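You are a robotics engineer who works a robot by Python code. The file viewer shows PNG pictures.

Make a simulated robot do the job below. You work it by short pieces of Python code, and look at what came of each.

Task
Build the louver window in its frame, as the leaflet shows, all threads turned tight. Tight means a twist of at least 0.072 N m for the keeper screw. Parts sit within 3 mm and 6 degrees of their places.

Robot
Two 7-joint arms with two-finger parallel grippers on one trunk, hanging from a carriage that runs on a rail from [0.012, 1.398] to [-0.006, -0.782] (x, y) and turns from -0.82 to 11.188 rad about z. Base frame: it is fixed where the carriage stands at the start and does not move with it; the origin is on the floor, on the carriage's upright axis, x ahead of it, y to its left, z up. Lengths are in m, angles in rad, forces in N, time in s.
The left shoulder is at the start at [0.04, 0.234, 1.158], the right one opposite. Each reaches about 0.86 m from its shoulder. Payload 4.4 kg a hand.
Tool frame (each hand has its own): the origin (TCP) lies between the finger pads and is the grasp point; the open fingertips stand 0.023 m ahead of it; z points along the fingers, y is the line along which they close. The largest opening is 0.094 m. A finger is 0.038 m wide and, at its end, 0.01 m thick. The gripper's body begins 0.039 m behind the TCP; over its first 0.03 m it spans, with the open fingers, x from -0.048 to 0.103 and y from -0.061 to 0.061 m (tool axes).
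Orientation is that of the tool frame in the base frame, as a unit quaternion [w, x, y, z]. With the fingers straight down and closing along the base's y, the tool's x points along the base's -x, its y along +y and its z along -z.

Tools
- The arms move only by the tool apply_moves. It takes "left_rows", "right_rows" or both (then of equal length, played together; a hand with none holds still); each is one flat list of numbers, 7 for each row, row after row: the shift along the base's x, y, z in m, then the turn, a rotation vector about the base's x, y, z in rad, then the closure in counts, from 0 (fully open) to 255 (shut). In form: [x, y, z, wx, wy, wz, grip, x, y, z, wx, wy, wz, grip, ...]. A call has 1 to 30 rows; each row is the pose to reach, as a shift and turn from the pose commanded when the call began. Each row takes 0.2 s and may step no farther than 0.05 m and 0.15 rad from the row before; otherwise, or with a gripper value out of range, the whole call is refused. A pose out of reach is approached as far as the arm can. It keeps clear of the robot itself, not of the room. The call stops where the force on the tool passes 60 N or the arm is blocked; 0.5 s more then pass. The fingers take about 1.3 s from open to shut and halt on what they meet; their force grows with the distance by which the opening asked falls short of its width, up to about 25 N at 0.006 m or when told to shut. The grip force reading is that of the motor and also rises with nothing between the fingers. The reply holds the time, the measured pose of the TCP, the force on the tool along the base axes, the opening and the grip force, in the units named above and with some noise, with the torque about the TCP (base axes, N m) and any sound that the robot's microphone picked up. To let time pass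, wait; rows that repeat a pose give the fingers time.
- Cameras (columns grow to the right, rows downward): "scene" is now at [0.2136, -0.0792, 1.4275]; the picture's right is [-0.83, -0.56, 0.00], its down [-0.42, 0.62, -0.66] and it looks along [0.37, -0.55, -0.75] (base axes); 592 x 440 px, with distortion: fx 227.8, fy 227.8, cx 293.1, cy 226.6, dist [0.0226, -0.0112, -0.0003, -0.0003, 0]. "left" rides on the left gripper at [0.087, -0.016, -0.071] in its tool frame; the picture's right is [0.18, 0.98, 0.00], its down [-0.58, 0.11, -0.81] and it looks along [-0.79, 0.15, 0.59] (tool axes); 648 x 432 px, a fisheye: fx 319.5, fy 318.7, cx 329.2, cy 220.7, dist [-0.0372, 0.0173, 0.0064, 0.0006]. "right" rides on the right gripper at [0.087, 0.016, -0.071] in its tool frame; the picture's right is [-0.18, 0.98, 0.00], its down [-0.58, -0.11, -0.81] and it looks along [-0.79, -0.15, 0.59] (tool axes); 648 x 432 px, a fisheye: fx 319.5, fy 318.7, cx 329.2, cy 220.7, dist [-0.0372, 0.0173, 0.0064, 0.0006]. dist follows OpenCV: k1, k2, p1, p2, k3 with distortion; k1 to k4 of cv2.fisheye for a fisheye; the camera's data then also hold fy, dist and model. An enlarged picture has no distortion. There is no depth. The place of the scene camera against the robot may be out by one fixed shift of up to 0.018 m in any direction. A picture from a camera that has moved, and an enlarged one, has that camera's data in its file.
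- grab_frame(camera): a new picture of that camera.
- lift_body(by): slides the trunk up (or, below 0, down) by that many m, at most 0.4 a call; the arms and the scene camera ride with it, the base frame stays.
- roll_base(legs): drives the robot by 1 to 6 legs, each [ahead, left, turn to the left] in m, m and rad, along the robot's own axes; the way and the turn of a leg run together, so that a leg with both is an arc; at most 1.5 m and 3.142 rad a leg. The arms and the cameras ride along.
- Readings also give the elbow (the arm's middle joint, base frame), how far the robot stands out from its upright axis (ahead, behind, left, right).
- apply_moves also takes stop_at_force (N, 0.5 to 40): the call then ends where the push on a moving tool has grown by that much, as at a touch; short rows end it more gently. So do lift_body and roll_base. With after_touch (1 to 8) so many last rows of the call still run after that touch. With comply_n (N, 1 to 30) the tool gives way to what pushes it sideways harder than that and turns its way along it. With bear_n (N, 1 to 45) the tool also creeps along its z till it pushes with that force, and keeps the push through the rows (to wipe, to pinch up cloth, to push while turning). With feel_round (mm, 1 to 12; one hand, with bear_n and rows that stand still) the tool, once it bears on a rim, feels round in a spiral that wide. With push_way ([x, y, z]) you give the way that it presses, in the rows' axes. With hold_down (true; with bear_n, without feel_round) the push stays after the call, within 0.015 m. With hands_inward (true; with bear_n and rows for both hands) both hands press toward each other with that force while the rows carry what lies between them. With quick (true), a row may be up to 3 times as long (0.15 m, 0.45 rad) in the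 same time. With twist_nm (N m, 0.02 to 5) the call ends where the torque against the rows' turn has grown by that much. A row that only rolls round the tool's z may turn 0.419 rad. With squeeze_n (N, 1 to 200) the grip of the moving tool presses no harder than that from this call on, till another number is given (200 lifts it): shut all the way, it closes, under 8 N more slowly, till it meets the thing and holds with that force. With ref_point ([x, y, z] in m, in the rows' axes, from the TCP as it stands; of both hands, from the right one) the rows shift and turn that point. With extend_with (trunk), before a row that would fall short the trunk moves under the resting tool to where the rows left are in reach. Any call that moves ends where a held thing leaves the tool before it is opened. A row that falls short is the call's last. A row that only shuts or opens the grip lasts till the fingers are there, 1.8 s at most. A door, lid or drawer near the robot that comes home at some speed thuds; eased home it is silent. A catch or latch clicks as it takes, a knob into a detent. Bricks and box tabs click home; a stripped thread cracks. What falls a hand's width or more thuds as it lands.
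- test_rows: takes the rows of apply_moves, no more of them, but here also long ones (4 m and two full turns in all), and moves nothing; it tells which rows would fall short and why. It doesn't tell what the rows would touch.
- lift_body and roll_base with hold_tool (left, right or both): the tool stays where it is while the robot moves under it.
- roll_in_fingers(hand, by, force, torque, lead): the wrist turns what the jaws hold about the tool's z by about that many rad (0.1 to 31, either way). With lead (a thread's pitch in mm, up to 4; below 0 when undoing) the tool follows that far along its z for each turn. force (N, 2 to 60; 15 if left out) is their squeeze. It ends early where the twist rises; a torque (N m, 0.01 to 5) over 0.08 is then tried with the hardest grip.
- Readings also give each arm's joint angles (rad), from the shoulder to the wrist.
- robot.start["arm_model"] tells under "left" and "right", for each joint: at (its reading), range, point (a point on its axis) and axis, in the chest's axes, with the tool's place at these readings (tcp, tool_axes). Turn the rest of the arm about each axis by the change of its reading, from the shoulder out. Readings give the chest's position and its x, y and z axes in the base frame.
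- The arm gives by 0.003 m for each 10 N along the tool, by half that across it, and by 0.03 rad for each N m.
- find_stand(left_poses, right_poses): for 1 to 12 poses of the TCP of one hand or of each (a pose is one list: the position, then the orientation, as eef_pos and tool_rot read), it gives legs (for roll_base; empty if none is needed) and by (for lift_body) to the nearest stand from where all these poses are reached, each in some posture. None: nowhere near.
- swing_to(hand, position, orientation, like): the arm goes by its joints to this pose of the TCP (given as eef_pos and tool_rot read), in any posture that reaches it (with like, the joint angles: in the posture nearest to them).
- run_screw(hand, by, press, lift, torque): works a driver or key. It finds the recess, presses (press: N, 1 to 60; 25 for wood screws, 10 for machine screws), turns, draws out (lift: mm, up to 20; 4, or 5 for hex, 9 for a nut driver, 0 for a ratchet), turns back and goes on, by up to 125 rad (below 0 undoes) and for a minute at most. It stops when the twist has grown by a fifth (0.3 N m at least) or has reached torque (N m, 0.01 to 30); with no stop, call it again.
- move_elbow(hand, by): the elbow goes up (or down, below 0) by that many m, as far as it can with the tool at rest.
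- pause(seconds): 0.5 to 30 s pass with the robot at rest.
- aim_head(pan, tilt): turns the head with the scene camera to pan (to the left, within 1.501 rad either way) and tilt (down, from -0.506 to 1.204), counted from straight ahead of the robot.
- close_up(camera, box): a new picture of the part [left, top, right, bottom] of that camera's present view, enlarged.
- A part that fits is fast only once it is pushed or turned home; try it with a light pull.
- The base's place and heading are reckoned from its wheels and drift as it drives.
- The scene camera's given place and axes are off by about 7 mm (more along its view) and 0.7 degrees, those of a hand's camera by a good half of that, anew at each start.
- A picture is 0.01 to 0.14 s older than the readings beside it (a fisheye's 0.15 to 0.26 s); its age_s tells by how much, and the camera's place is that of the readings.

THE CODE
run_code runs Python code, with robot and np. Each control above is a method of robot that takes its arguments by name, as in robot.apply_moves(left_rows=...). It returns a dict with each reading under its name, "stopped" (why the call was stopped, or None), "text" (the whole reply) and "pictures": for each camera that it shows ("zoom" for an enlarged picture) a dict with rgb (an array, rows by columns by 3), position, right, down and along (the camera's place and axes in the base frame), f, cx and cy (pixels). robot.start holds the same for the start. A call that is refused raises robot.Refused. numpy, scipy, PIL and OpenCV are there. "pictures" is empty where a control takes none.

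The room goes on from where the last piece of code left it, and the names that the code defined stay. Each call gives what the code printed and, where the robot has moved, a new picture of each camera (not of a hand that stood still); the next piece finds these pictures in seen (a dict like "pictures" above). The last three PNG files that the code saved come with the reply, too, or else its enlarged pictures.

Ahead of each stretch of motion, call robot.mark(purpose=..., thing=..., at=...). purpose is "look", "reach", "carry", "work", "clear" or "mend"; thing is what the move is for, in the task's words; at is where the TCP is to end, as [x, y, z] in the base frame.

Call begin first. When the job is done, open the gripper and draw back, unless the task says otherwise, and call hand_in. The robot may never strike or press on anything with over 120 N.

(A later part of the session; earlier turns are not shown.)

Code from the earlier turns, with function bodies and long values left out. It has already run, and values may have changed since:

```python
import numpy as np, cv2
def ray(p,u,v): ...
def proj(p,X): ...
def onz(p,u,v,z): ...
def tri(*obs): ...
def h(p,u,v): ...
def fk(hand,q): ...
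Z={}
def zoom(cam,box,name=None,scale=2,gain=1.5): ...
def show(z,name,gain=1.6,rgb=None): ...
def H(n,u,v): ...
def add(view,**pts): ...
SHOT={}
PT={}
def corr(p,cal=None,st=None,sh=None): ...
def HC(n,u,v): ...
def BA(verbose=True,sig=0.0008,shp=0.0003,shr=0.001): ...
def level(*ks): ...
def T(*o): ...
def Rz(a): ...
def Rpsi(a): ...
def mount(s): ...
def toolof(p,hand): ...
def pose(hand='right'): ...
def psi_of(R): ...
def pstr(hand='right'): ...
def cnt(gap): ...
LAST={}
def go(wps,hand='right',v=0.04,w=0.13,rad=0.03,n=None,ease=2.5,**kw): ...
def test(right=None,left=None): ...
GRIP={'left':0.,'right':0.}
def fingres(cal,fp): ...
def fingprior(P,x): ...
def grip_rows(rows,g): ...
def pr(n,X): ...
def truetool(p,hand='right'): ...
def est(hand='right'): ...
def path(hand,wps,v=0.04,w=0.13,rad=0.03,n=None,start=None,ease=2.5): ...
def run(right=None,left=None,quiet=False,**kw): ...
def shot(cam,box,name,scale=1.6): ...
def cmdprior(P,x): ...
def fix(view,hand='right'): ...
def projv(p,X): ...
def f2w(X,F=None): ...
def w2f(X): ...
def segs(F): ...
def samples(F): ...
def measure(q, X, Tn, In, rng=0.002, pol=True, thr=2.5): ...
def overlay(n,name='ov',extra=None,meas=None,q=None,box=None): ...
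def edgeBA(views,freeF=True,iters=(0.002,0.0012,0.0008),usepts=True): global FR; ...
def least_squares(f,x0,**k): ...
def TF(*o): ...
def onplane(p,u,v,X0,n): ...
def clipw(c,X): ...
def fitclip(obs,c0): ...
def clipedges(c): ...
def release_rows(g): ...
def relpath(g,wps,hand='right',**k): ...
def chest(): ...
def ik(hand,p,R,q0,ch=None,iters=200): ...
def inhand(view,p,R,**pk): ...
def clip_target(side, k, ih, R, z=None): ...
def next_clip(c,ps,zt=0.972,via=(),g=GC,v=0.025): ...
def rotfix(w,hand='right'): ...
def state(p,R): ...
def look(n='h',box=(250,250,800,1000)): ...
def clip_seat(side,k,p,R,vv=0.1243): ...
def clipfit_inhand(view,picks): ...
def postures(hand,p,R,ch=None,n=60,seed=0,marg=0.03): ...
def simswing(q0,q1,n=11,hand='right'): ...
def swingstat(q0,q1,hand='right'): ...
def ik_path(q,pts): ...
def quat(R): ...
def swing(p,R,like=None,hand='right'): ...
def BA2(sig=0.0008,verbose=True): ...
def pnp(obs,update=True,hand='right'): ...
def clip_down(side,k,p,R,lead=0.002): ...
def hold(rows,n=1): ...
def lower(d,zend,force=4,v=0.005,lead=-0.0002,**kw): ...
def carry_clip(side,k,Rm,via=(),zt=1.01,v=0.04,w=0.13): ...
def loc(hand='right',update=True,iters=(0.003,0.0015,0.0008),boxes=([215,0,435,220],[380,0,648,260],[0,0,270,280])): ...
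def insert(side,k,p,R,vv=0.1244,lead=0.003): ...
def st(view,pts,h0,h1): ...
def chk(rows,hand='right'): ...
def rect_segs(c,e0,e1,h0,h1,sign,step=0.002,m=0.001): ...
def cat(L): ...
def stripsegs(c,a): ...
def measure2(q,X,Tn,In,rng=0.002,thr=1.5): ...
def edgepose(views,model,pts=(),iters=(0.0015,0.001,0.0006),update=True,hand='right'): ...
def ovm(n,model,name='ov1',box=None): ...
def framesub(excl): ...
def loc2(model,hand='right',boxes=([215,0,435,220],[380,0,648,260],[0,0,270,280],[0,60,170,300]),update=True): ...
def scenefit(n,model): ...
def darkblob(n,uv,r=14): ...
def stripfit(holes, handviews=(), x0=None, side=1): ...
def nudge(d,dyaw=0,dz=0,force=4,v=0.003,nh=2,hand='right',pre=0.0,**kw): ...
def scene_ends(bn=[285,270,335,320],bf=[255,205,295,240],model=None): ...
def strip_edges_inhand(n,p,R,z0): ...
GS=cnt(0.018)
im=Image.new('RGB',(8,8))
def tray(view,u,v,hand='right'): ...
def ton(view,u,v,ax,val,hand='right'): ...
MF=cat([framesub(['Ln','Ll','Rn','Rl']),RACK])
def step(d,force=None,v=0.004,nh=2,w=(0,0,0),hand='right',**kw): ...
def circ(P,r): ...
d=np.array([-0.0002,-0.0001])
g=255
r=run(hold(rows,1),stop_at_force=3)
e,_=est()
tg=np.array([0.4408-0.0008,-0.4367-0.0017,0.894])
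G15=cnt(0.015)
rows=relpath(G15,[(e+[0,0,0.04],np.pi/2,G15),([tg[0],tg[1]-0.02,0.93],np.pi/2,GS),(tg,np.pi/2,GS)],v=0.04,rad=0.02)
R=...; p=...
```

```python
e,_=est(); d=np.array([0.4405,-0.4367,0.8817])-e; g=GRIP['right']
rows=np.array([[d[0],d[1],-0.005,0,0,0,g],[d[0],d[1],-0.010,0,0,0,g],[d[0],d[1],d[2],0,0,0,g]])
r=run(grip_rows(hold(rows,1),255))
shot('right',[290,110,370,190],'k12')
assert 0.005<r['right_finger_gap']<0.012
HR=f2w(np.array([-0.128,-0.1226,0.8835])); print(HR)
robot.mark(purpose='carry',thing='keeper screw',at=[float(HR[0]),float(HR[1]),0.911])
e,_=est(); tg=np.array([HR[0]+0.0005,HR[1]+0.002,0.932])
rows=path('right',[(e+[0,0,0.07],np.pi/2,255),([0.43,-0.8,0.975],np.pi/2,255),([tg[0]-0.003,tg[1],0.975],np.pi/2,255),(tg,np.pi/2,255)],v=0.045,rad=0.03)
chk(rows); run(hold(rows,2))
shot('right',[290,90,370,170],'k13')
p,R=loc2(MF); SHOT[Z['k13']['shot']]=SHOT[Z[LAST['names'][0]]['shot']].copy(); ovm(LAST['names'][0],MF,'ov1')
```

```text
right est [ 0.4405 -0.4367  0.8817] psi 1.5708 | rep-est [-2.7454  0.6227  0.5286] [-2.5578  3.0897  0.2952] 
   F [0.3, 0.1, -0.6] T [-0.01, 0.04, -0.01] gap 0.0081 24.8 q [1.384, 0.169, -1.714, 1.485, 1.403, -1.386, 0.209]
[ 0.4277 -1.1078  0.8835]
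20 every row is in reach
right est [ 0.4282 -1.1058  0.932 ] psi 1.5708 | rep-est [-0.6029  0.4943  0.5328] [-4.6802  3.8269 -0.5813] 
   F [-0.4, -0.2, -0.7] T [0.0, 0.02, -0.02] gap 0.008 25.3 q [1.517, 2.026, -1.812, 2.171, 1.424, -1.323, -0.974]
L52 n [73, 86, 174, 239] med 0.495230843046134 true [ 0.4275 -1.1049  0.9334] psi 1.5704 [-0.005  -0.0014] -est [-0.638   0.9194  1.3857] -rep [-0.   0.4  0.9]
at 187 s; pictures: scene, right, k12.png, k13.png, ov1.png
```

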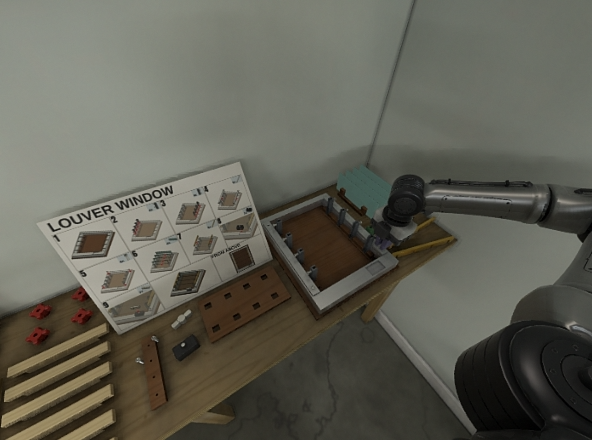

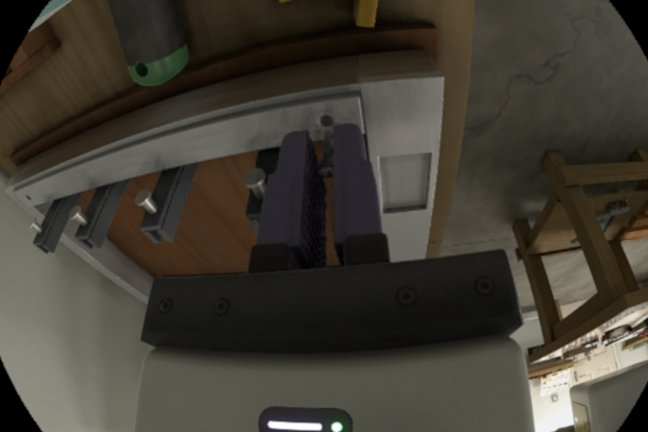

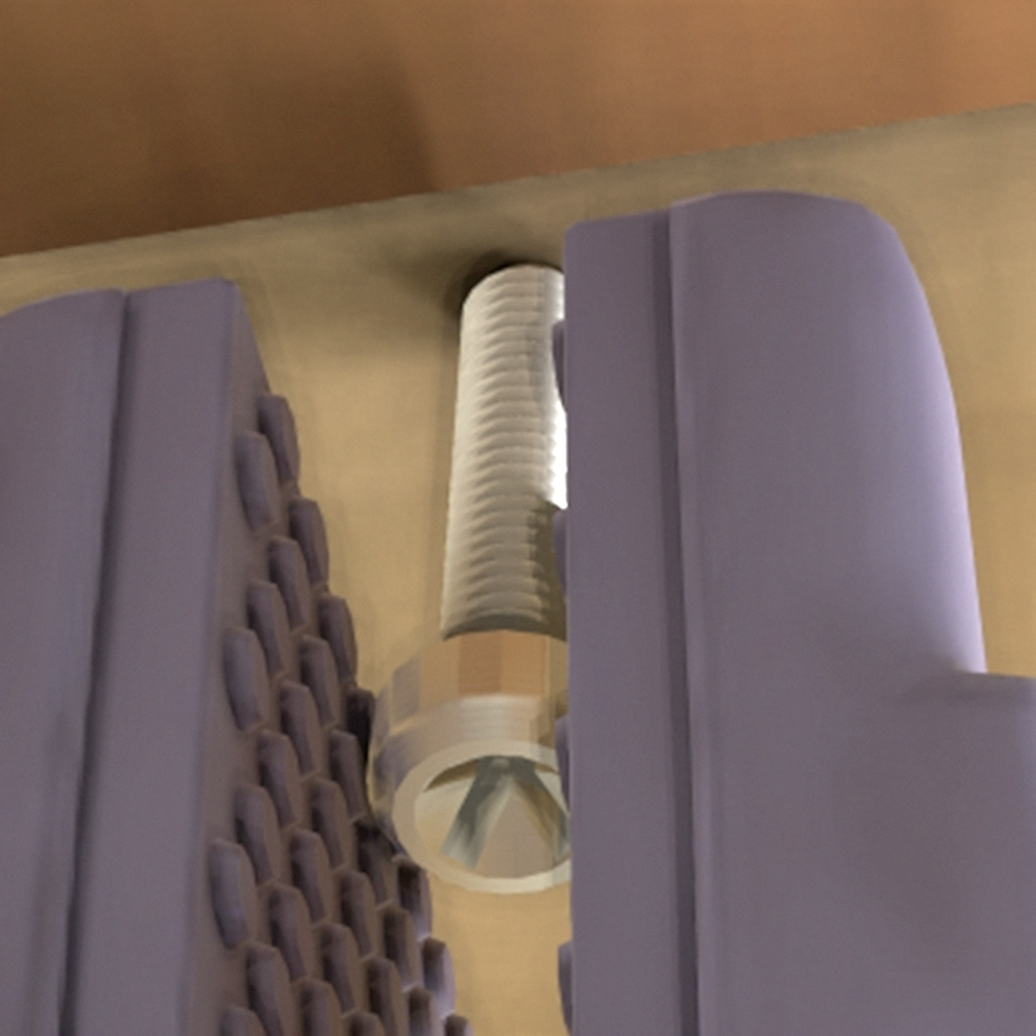

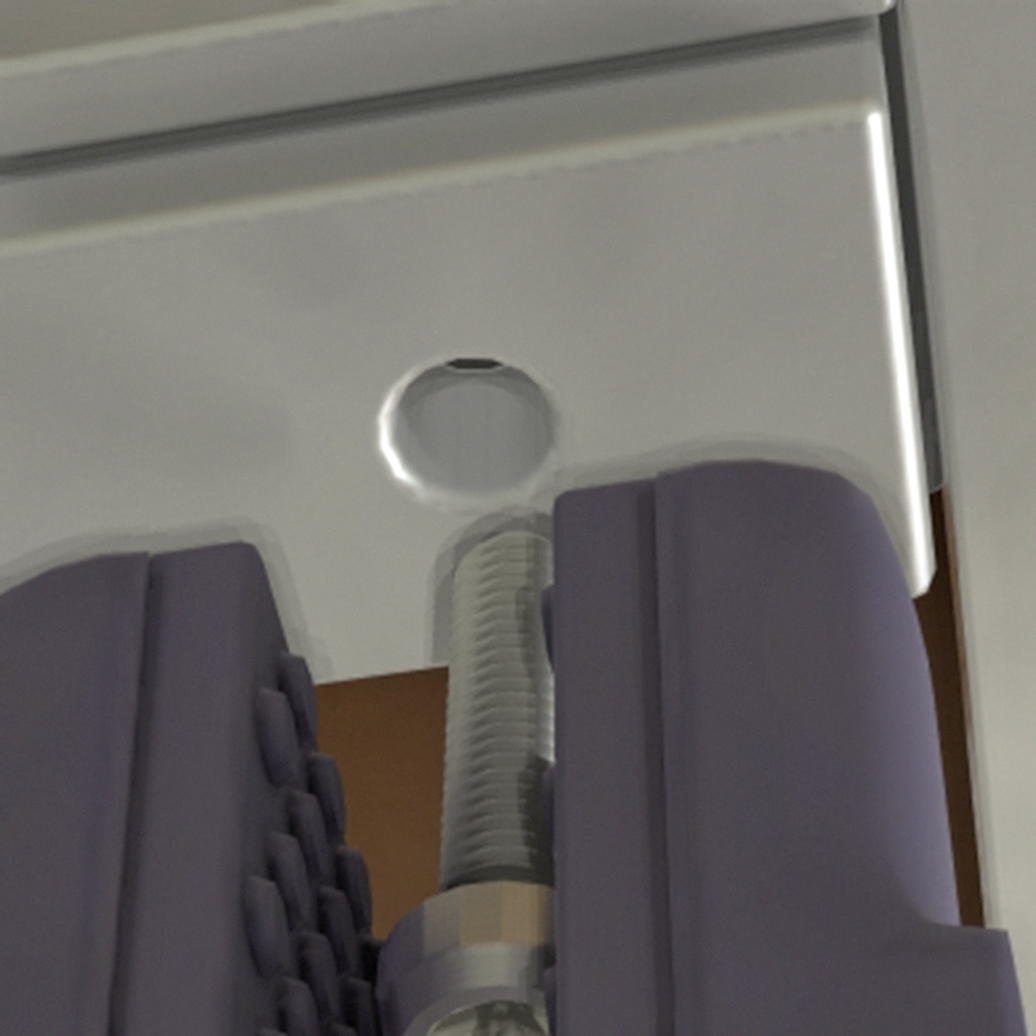

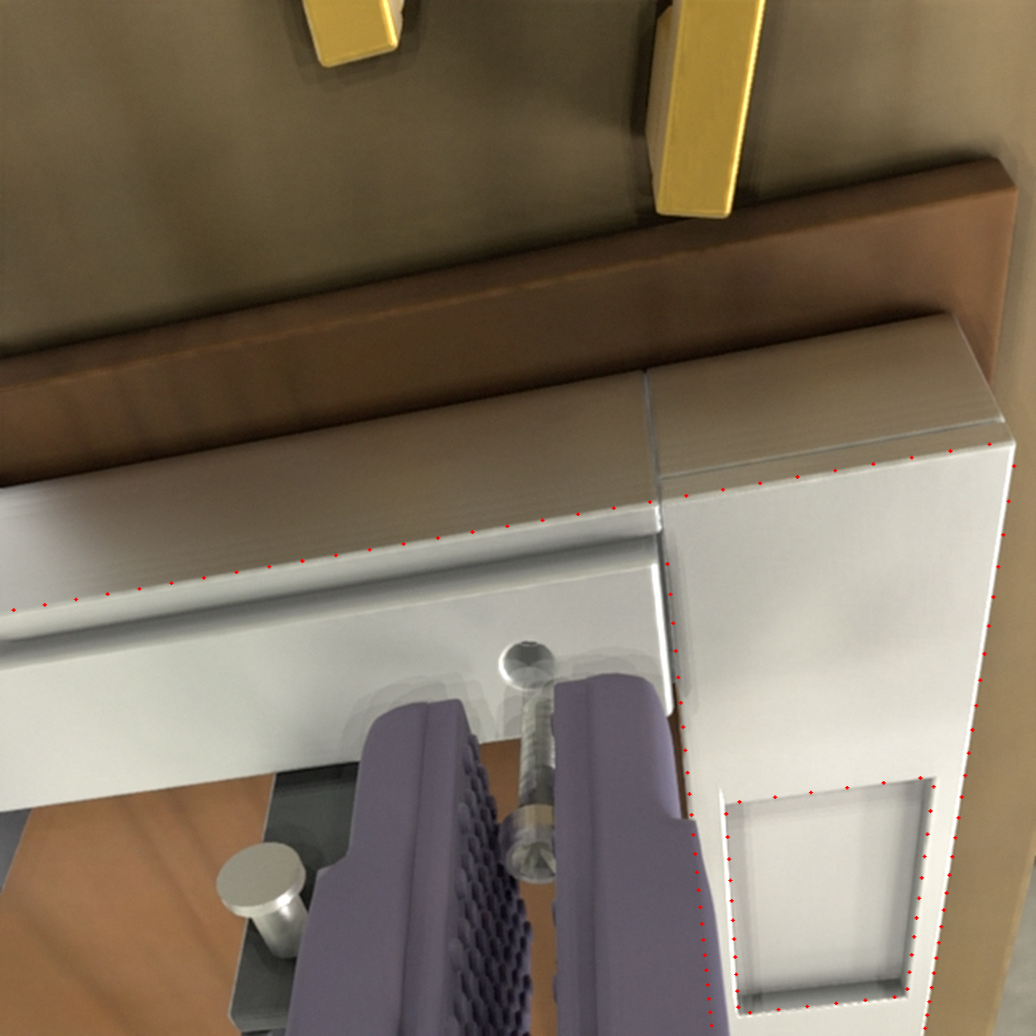

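```python
def holefit(view,rim,z_,p,R,r=None):
    P_=np.array([onz(*HC(view,*uv),z_) for uv in rim])[:,:2]
    s=least_squares(lambda c:np.r_[np.linalg.norm(P_-c[:2],axis=1)-c[2],(c[2]-(r or 0.00325))*(1 if r else 0.2)],np.r_[P_.mean(0),0.003]); X=np.r_[s.x[:2],z_]
    print('hole',X,'uv',w2f(X)*1000,'r',s.x[2]*1000,np.round(s.fun*1000,2)); return X
def tipfit(view,pts,zt,p,R):
    P_=np.array([ton(view,*uv,2,zt) for uv in pts])[:,:2]; s=least_squares(lambda c:np.linalg.norm(P_-c,axis=1)-0.00235,P_.mean(0)+[-.001,.001]); t=np.r_[s.x,zt]; print('tip tool',t*1000,'base',p+R@t); return p+R@t
rim=[(390,430),(403,390),(432,366),(473,358),(515,367),(545,392),(553,428),(540,468),(500,494),(450,496),(408,472)]
for z_ in (0.8835,0.885): Hh=holefit('k13',rim,z_,p,R)
tp=tipfit('k13',[(455,580),(463,557),(483,538),(515,531),(545,535)],0.0425,p,R); print((Hh-tp)*1000)
print(w2f(onz(*HC(LAST['names'][0],653,566),0.885))*1000); im.save('s.png')
```

```text
hole [ 0.4285 -1.1065  0.8835] uv [-127.178  -121.2909  883.5   ] r 3.229881189337662 [-0.02 -0.02  0.01 -0.02  0.03  0.06 -0.08 -0.01  0.    0.04  0.01 -0.  ]
hole [ 0.4283 -1.1076  0.885 ] uv [-127.381  -122.3769  885.    ] r 3.1903875601178426 [-0.02 -0.02  0.01 -0.02  0.03  0.06 -0.08 -0.01  0.    0.04  0.01 -0.01]
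tip tool [-0.1435  0.2237 42.5   ] base [ 0.4271 -1.1048  0.8909]
[ 1.1956 -2.7874 -5.8872]
[-143.7005 -132.8423  885.    ]
at 187 s; pictures: s.png
```

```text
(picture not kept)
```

```python
step([0.0009,-0.0028,-0.0042])
shot('right',[290,90,370,170],'k14')
p,R=loc2(MF); SHOT[Z['k14']['shot']]=SHOT[Z[LAST['names'][0]]['shot']].copy()
print(pr('k14',Hh))
```

```text
right est [ 0.4284 -1.1077  0.9292] psi 1.5708 | rep-est [ 0.2916 -0.9945 -1.5038] [-2.9486  3.902  -0.1386] 
   F [-0.2, -0.2, 0.1] T [-0.02, 0.0, 0.01] gap 0.008 25.0 q [1.511, 2.026, -1.82, 2.159, 1.421, -1.307, -0.986]
L53 n [65, 85, 156, 200] med 0.44059601120865255 true [ 0.4286 -1.109   0.9291] psi 1.5712 [-0.0046 -0.0014] -est [ 0.1121 -1.2528 -0.0988] -rep [-0.2 -0.3  1.4]
[518.5694 581.0271]
at 188 s; pictures: scene, right, k14.png
```

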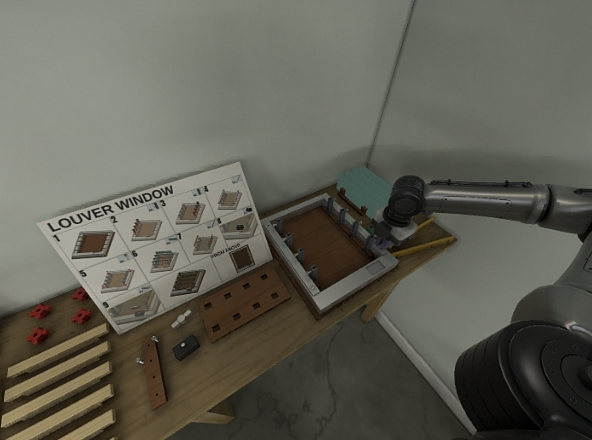

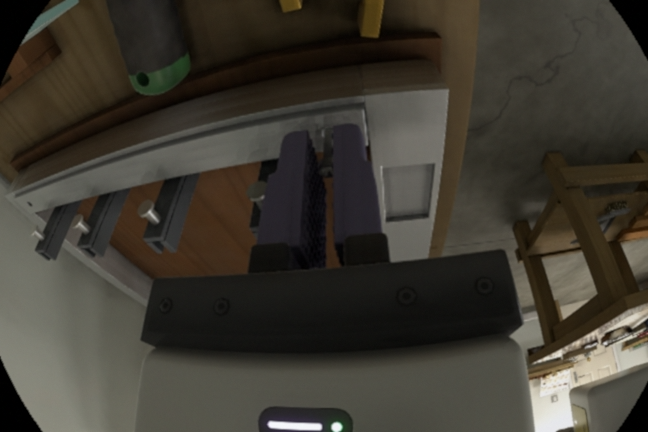

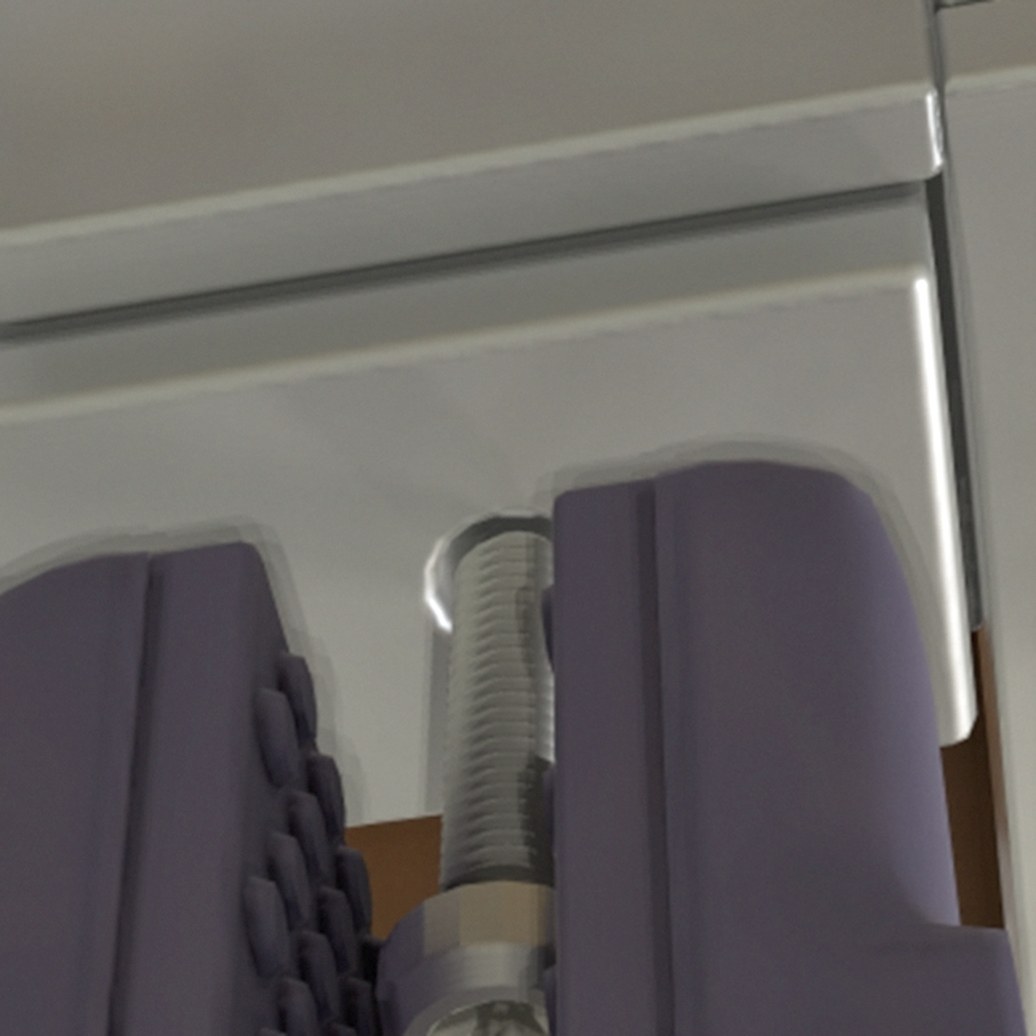

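```python
d=np.array([-0.0001,0.0010]); g=255
rows=np.array([[*d,0,0,0,0,g]]+[[*d,-z,0,0,0,g] for z in (0.001,0.0025,0.005,0.008,0.011,0.014,0.016,0.0178)])
r=run(hold(rows,1),stop_at_force=4)
shot('right',[290,110,370,190],'k15')
p,R=loc2(MF); SHOT[Z['k15']['shot']]=SHOT[Z[LAST['names'][0]]['shot']].copy()
```

```text
aim was [ 0.4285 -1.108   0.9113]
right est [ 0.4281 -1.1082  0.9268] psi 1.5708 | rep-est [0. 0. 0.] [-4.6528  4.0638  1.0185] 
   F [0.0, 0.1, 0.5] T [0.0, -0.02, 0.0] gap 0.008 24.8 q [1.506, 2.025, -1.822, 2.157, 1.421, -1.304, -0.986]
>> stopped in row 4 (right hand): the force on the tool changed by as much as was asked; the commanded pose now lies on the row's line, as far along as the tool got ["stopped in row 4 (right hand): the force on the tool changed by as much as was asked; the commanded pose now lies on the row's line, as far along as the tool got"]
L54 n [69, 84, 158, 216] med 0.4429808607267018 true [ 0.4285 -1.109   0.9283] psi 1.5710 [-0.0052 -0.0017] -est [ 0.383  -0.825   1.5098] -rep [ 0.4 -0.8  1.5]
at 189 s; pictures: scene, k15.png
```

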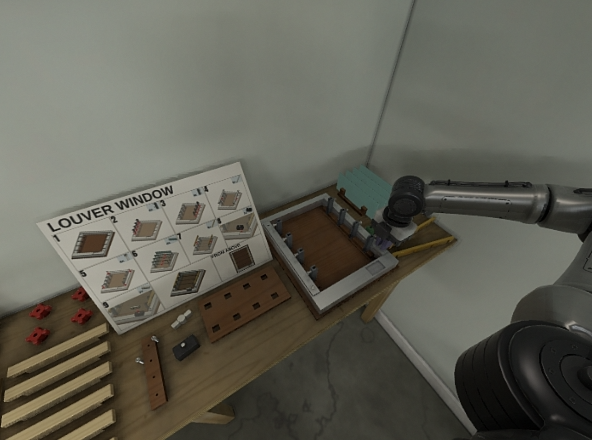

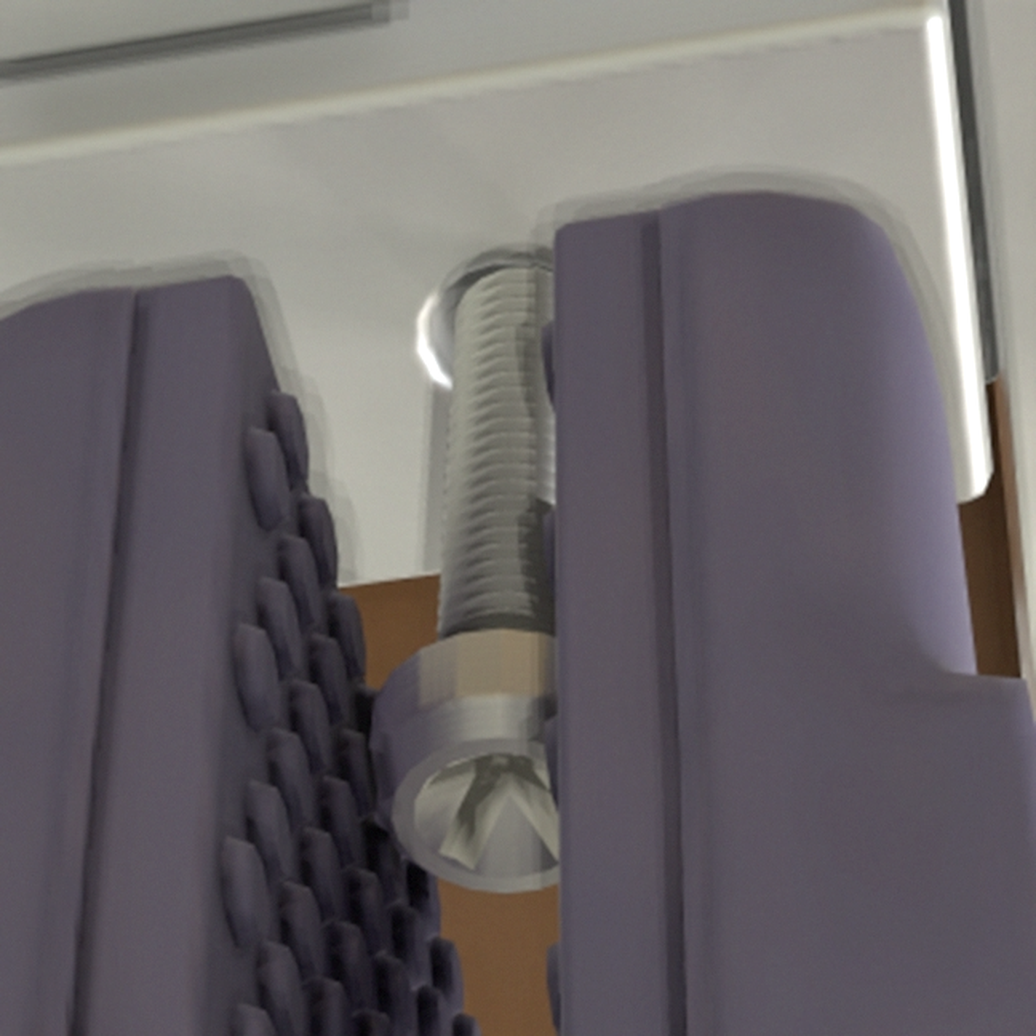

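```python
d=np.array([0.0001,0.0007]); g=255
rows=np.array([[*d,0.0005,0,0,0,g],[*d,0.0005,0,0,0,g]]+[[*d,-z,0,0,0,g] for z in (0.0005,0.002,0.0045,0.0075,0.0105,0.013,0.015,0.0165)])
r=run(hold(rows,1),stop_at_force=5)
shot('right',[290,110,370,190],'k16')
p,R=loc2(MF); SHOT[Z['k16']['shot']]=SHOT[Z[LAST['names'][0]]['shot']].copy()
```

```text
right est [ 0.4286 -1.1083  0.9118] psi 1.5708 | rep-est [-0.1778  1.2358  1.4259] [-1.7861  4.9039  1.4265] 
   F [0.7, 0.8, -0.6] T [-0.03, 0.04, -0.04] gap 0.008 24.6 q [1.492, 2.007, -1.859, 2.145, 1.4, -1.257, -0.976]
L55 n [52, 70, 126, 180] med 0.2863691329292347 true [ 0.4287 -1.1085  0.9139] psi 1.5711 [-0.006  -0.0012] -est [ 0.1109 -0.1858  2.0504] -rep [ 0.3 -1.4  0.6]
at 192 s; pictures: scene, right, k16.png
```

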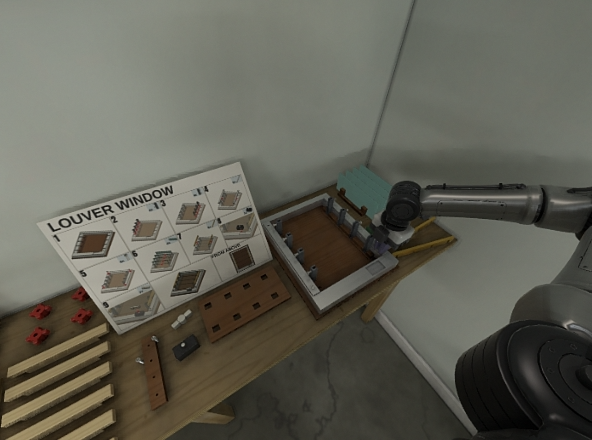

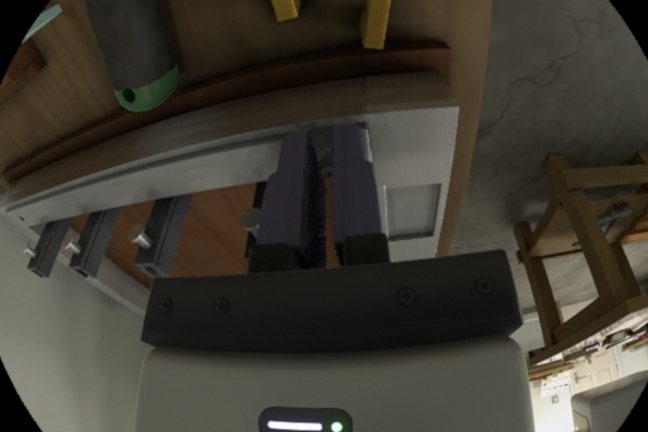

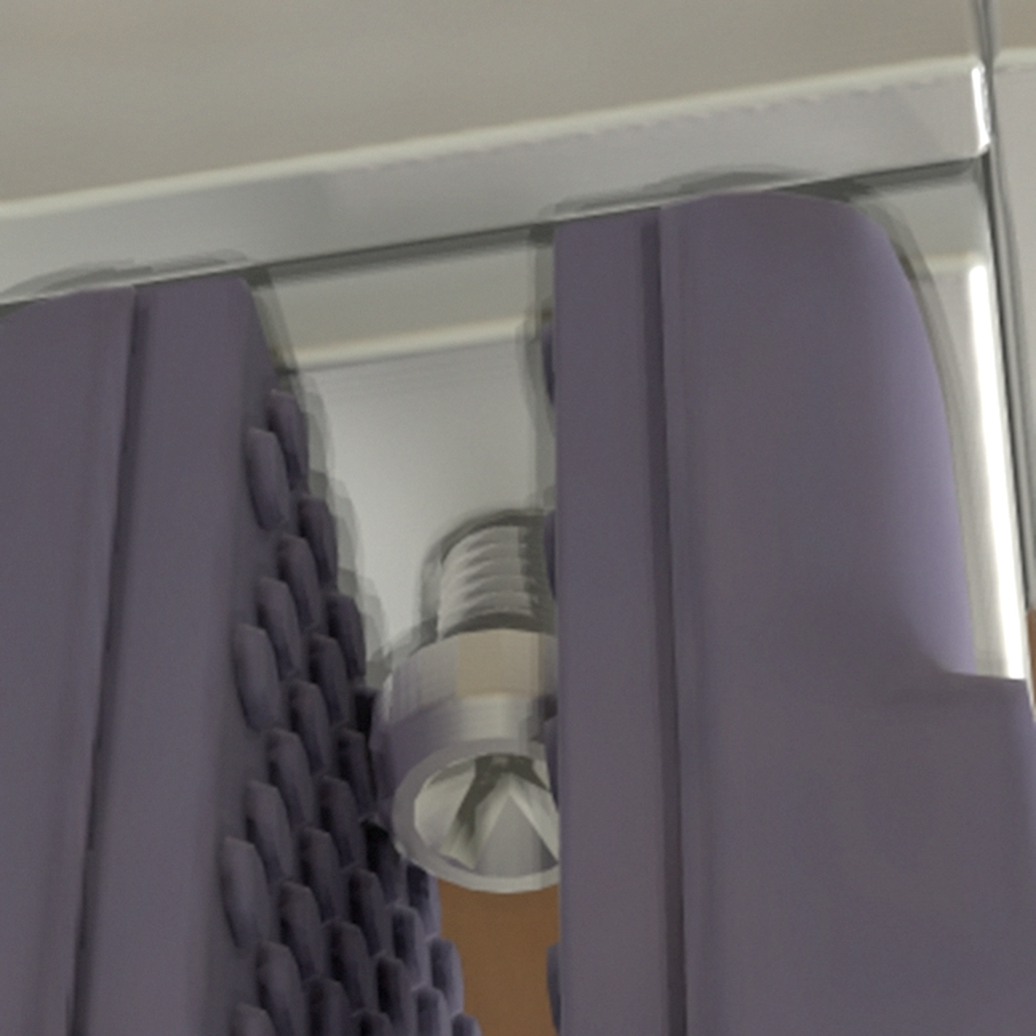

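```python
shot('right',[60,0,260,150],'sd1'); shot('right',[240,0,420,120],'lb1')
for n_ in ('sd1','lb1'): SHOT[Z[n_]['shot']]=SHOT[Z[LAST['names'][0]]['shot']].copy()
e,_=est()
robot.mark(purpose='clear',thing='keeper screw',at=[float(e[0]),float(e[1]),0.965])
tg=np.array([0.5037,-0.4455+0.0005,0.896])
rows=relpath(G15,[(e+[0,0,0.06],np.pi/2,G15),([0.45,-0.8,0.968],np.pi/2,GS),([tg[0],tg[1]-0.02,0.935],np.pi/2,GS),(tg,np.pi/2,GS)],v=0.045,rad=0.025)
chk(rows)
robot.mark(purpose='reach',thing='keeper screw',at=[0.5037,-0.4455,0.882])
run(hold(rows,2))
shot('right',[235,10,415,190],'k17'); shot('right',[120,0,520,200],'k17b',scale=1.8)
for v_ in ('k17','k17b'):
    for k in ['Sc2','Sc1','K1','K2','K3','K4']: print(v_,k,np.round(pr(v_,PT[k])))
```

```text
20 every row is in reach
right est [ 0.5037 -0.445   0.896 ] psi 1.5708 | rep-est [-1.0014  1.0016 -1.3756] [ 2.1543  3.9481 -3.2017] 
   F [0.6, -0.2, 0.0] T [-0.01, -0.01, 0.07] gap 0.0179 0.1 q [1.414, 0.204, -1.681, 1.353, 1.454, -1.396, 0.033]
k17 Sc2 [529. 836.]
k17 Sc1 [ 48. 524.]
k17 K1 [216. 606.]
k17 K2 [613. 541.]
k17 K3 [1045.  465.]
k17 K4 [1516.  384.]
k17b Sc2 [615. 784.]
k17b Sc1 [405. 647.]
k17b K1 [478. 683.]
k17b K2 [652. 655.]
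k17b K3 [841. 621.]
k17b K4 [1048.  586.]
at 197 s; pictures: scene, right, lb1.png, k17.png, k17b.png
```

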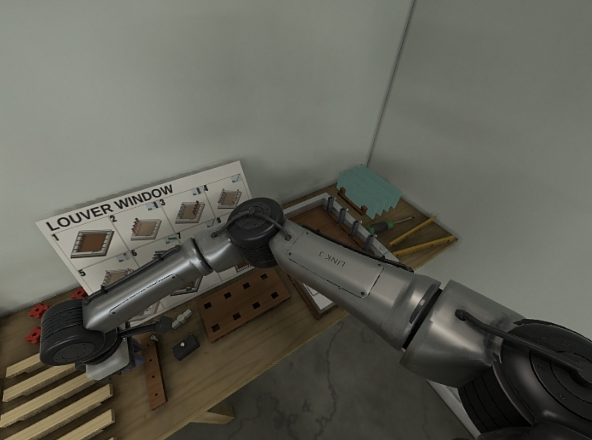

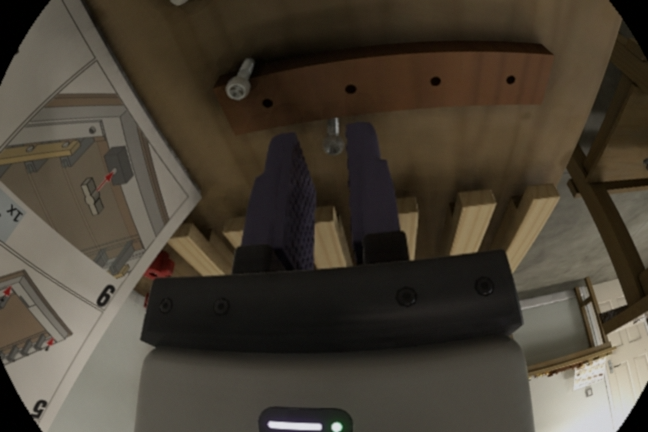

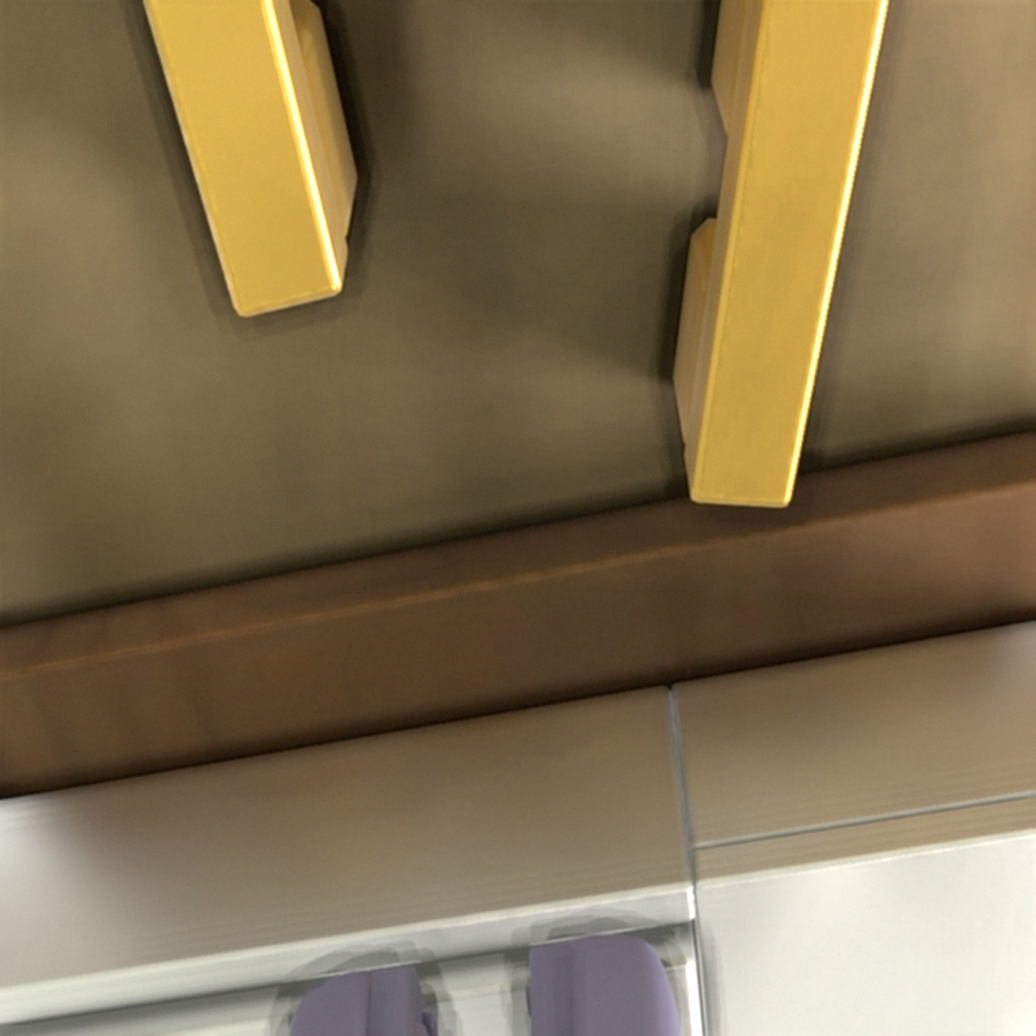

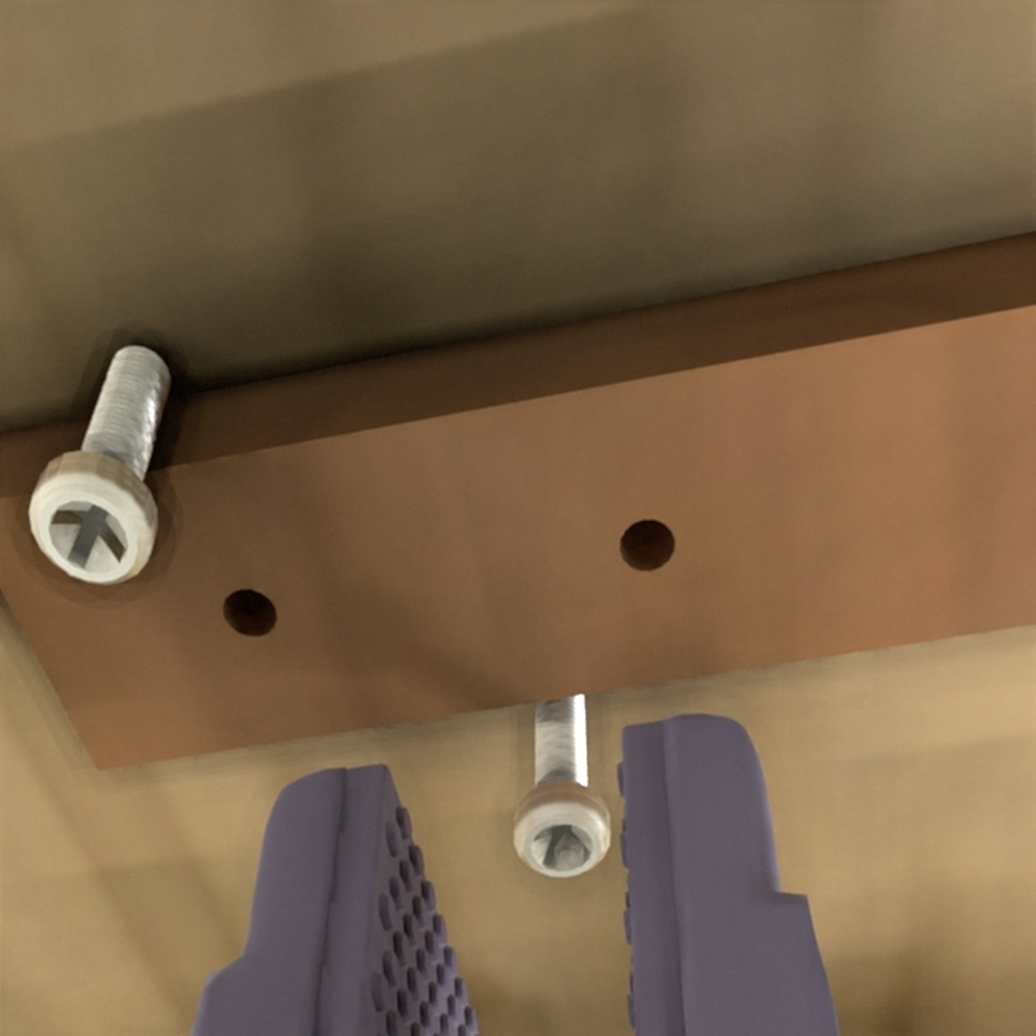

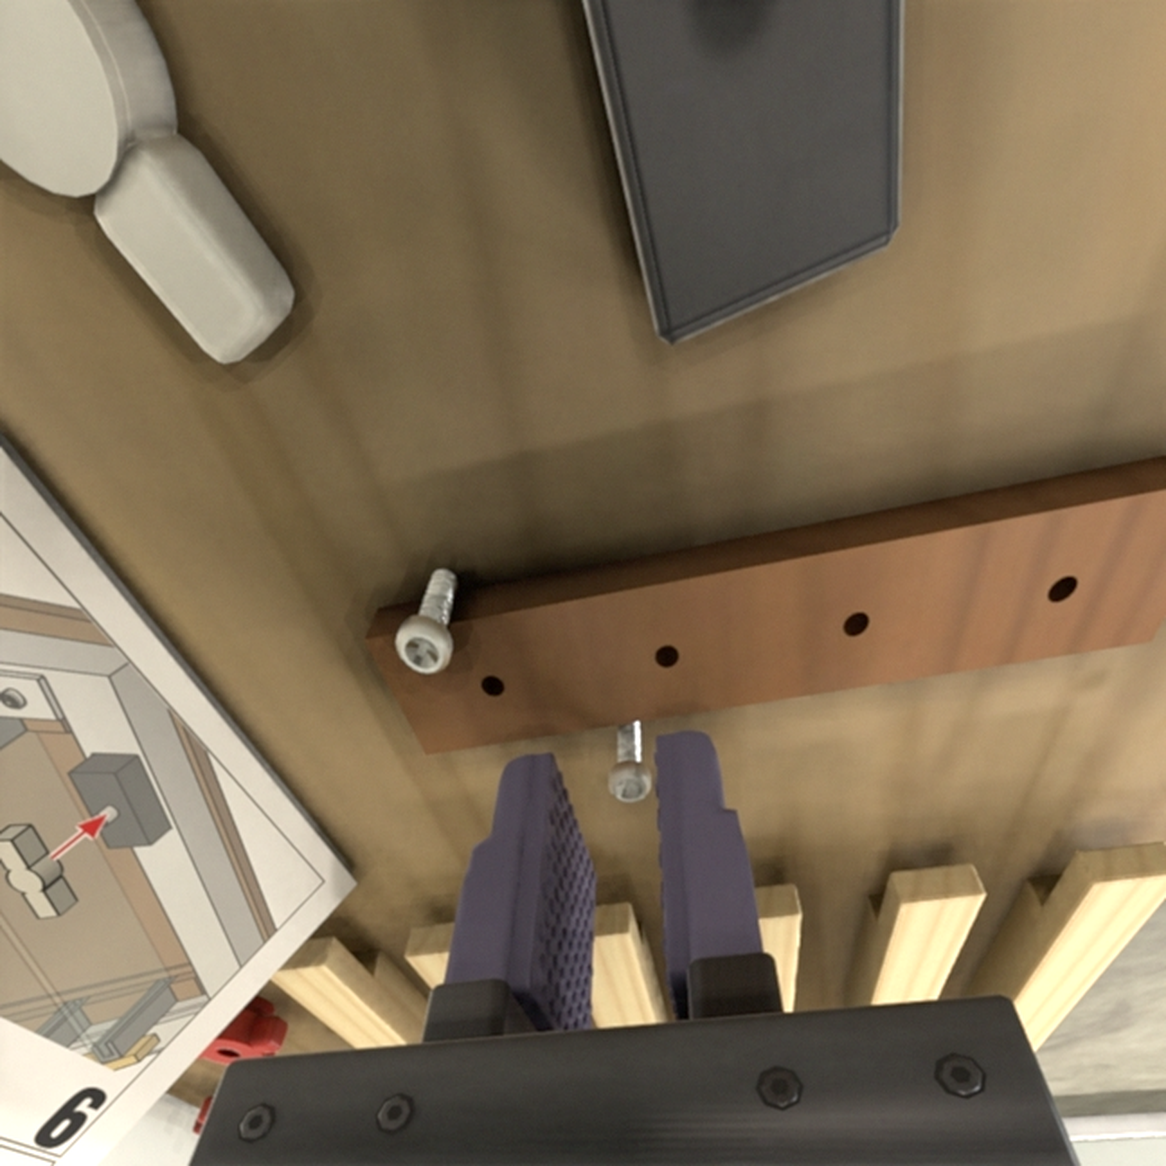

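```python
p,R=pnp([('k17','Sc2',562,847),('k17','K1',250,612.5),('k17','K2',647.5,545.5),('k17','Sc1',87,535),('k17b','K3',856,624),('k17b','K4',1062.5,589)])
o=inhand('k17',p,R,head=((562,847),0.8637),Sc1=((87,535),0.8637),Sc1tip=((143,368),0.8395)); im.save('s.png')
```

```text
res [1.9 0.5 0.9 0.7 0.4 0.3]
true [ 0.5055 -0.4451  0.8943] psi 1.5663 [-0.0046  0.0022] -est [ 1.8258 -0.0587 -1.6733] -rep [ 2.8272 -1.0603 -0.2977]
head [ 0.5037 -0.4452  0.8637] [ 0.1839  1.7114 30.6345]
Sc1 [ 0.5335 -0.4826  0.8637] [ 37.5322 -28.2951  30.4145]
Sc1tip [ 0.5327 -0.4834  0.8395] [ 38.3357 -27.6251  54.6161]
at 197 s; pictures: s.png
```

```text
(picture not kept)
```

```python
e,_=est(); d=np.array([0.5037,-0.4453,0.8817])-e; g=GRIP['right']
rows=np.array([[d[0],d[1],-0.003,0,0,0.002,g],[d[0],d[1],-0.009,0,0,0.002,g],[d[0],d[1],d[2],0,0,0.002,g]])
r=run(grip_rows(hold(rows,1),255)); rotfix([0,0,-0.002])
shot('right',[290,110,370,190],'k18')
assert 0.005<r['right_finger_gap']<0.012
HR=f2w(np.array([0.1286,-0.1226,0.885])); print(HR)
robot.mark(purpose='carry',thing='keeper screw',at=[float(HR[0]),float(HR[1]),0.911])
e,_=est(); tg=np.array([HR[0],HR[1],0.933])
rows=path('right',[(e+[0,-0.01,0.07],np.pi/2,255),([0.52,-0.93,0.98],np.pi/2,255),([tg[0],tg[1],0.98],np.pi/2,255),(tg,np.pi/2,255)],v=0.045,rad=0.03)
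chk(rows); run(hold(rows,2))
shot('right',[290,90,370,170],'k19')
p,R=loc2(MF); SHOT[Z['k19']['shot']]=SHOT[Z[LAST['names'][0]]['shot']].copy(); ovm(LAST['names'][0],MF,'ov1')
```

```text
right est [ 0.5037 -0.4453  0.8817] psi 1.5728 | rep-est [-3.1855 -0.2411  0.6471] [3.5375 3.9636 4.9382] 
   F [-0.2, 0.5, -0.9] T [-0.01, 0.03, -0.02] gap 0.008 25.3 q [1.396, 0.202, -1.688, 1.346, 1.438, -1.382, 0.024]
[ 0.6843 -1.1112  0.885 ]
21 every row is in reach
right est [ 0.6843 -1.1112  0.933 ] psi 1.5708 | rep-est [-5.6922  4.646   0.4127] [-1.017   6.3419  4.4058] 
   F [1.1, 1.0, -0.8] T [0.01, 0.01, 0.01] gap 0.008 24.5 q [1.302, 1.4, -1.496, 1.262, 1.587, -1.382, -1.281]
L56 n [38, 156, 46, 45] med 0.2768505981732935 true [ 0.6785 -1.1105  0.9339] psi 1.5756 [-0.0038  0.0014] -est [-5.7459  0.7414  0.9177] -rep [-0.1 -3.9  0.5]
at 203 s; pictures: scene, right, k18.png, k19.png, ov1.png
```

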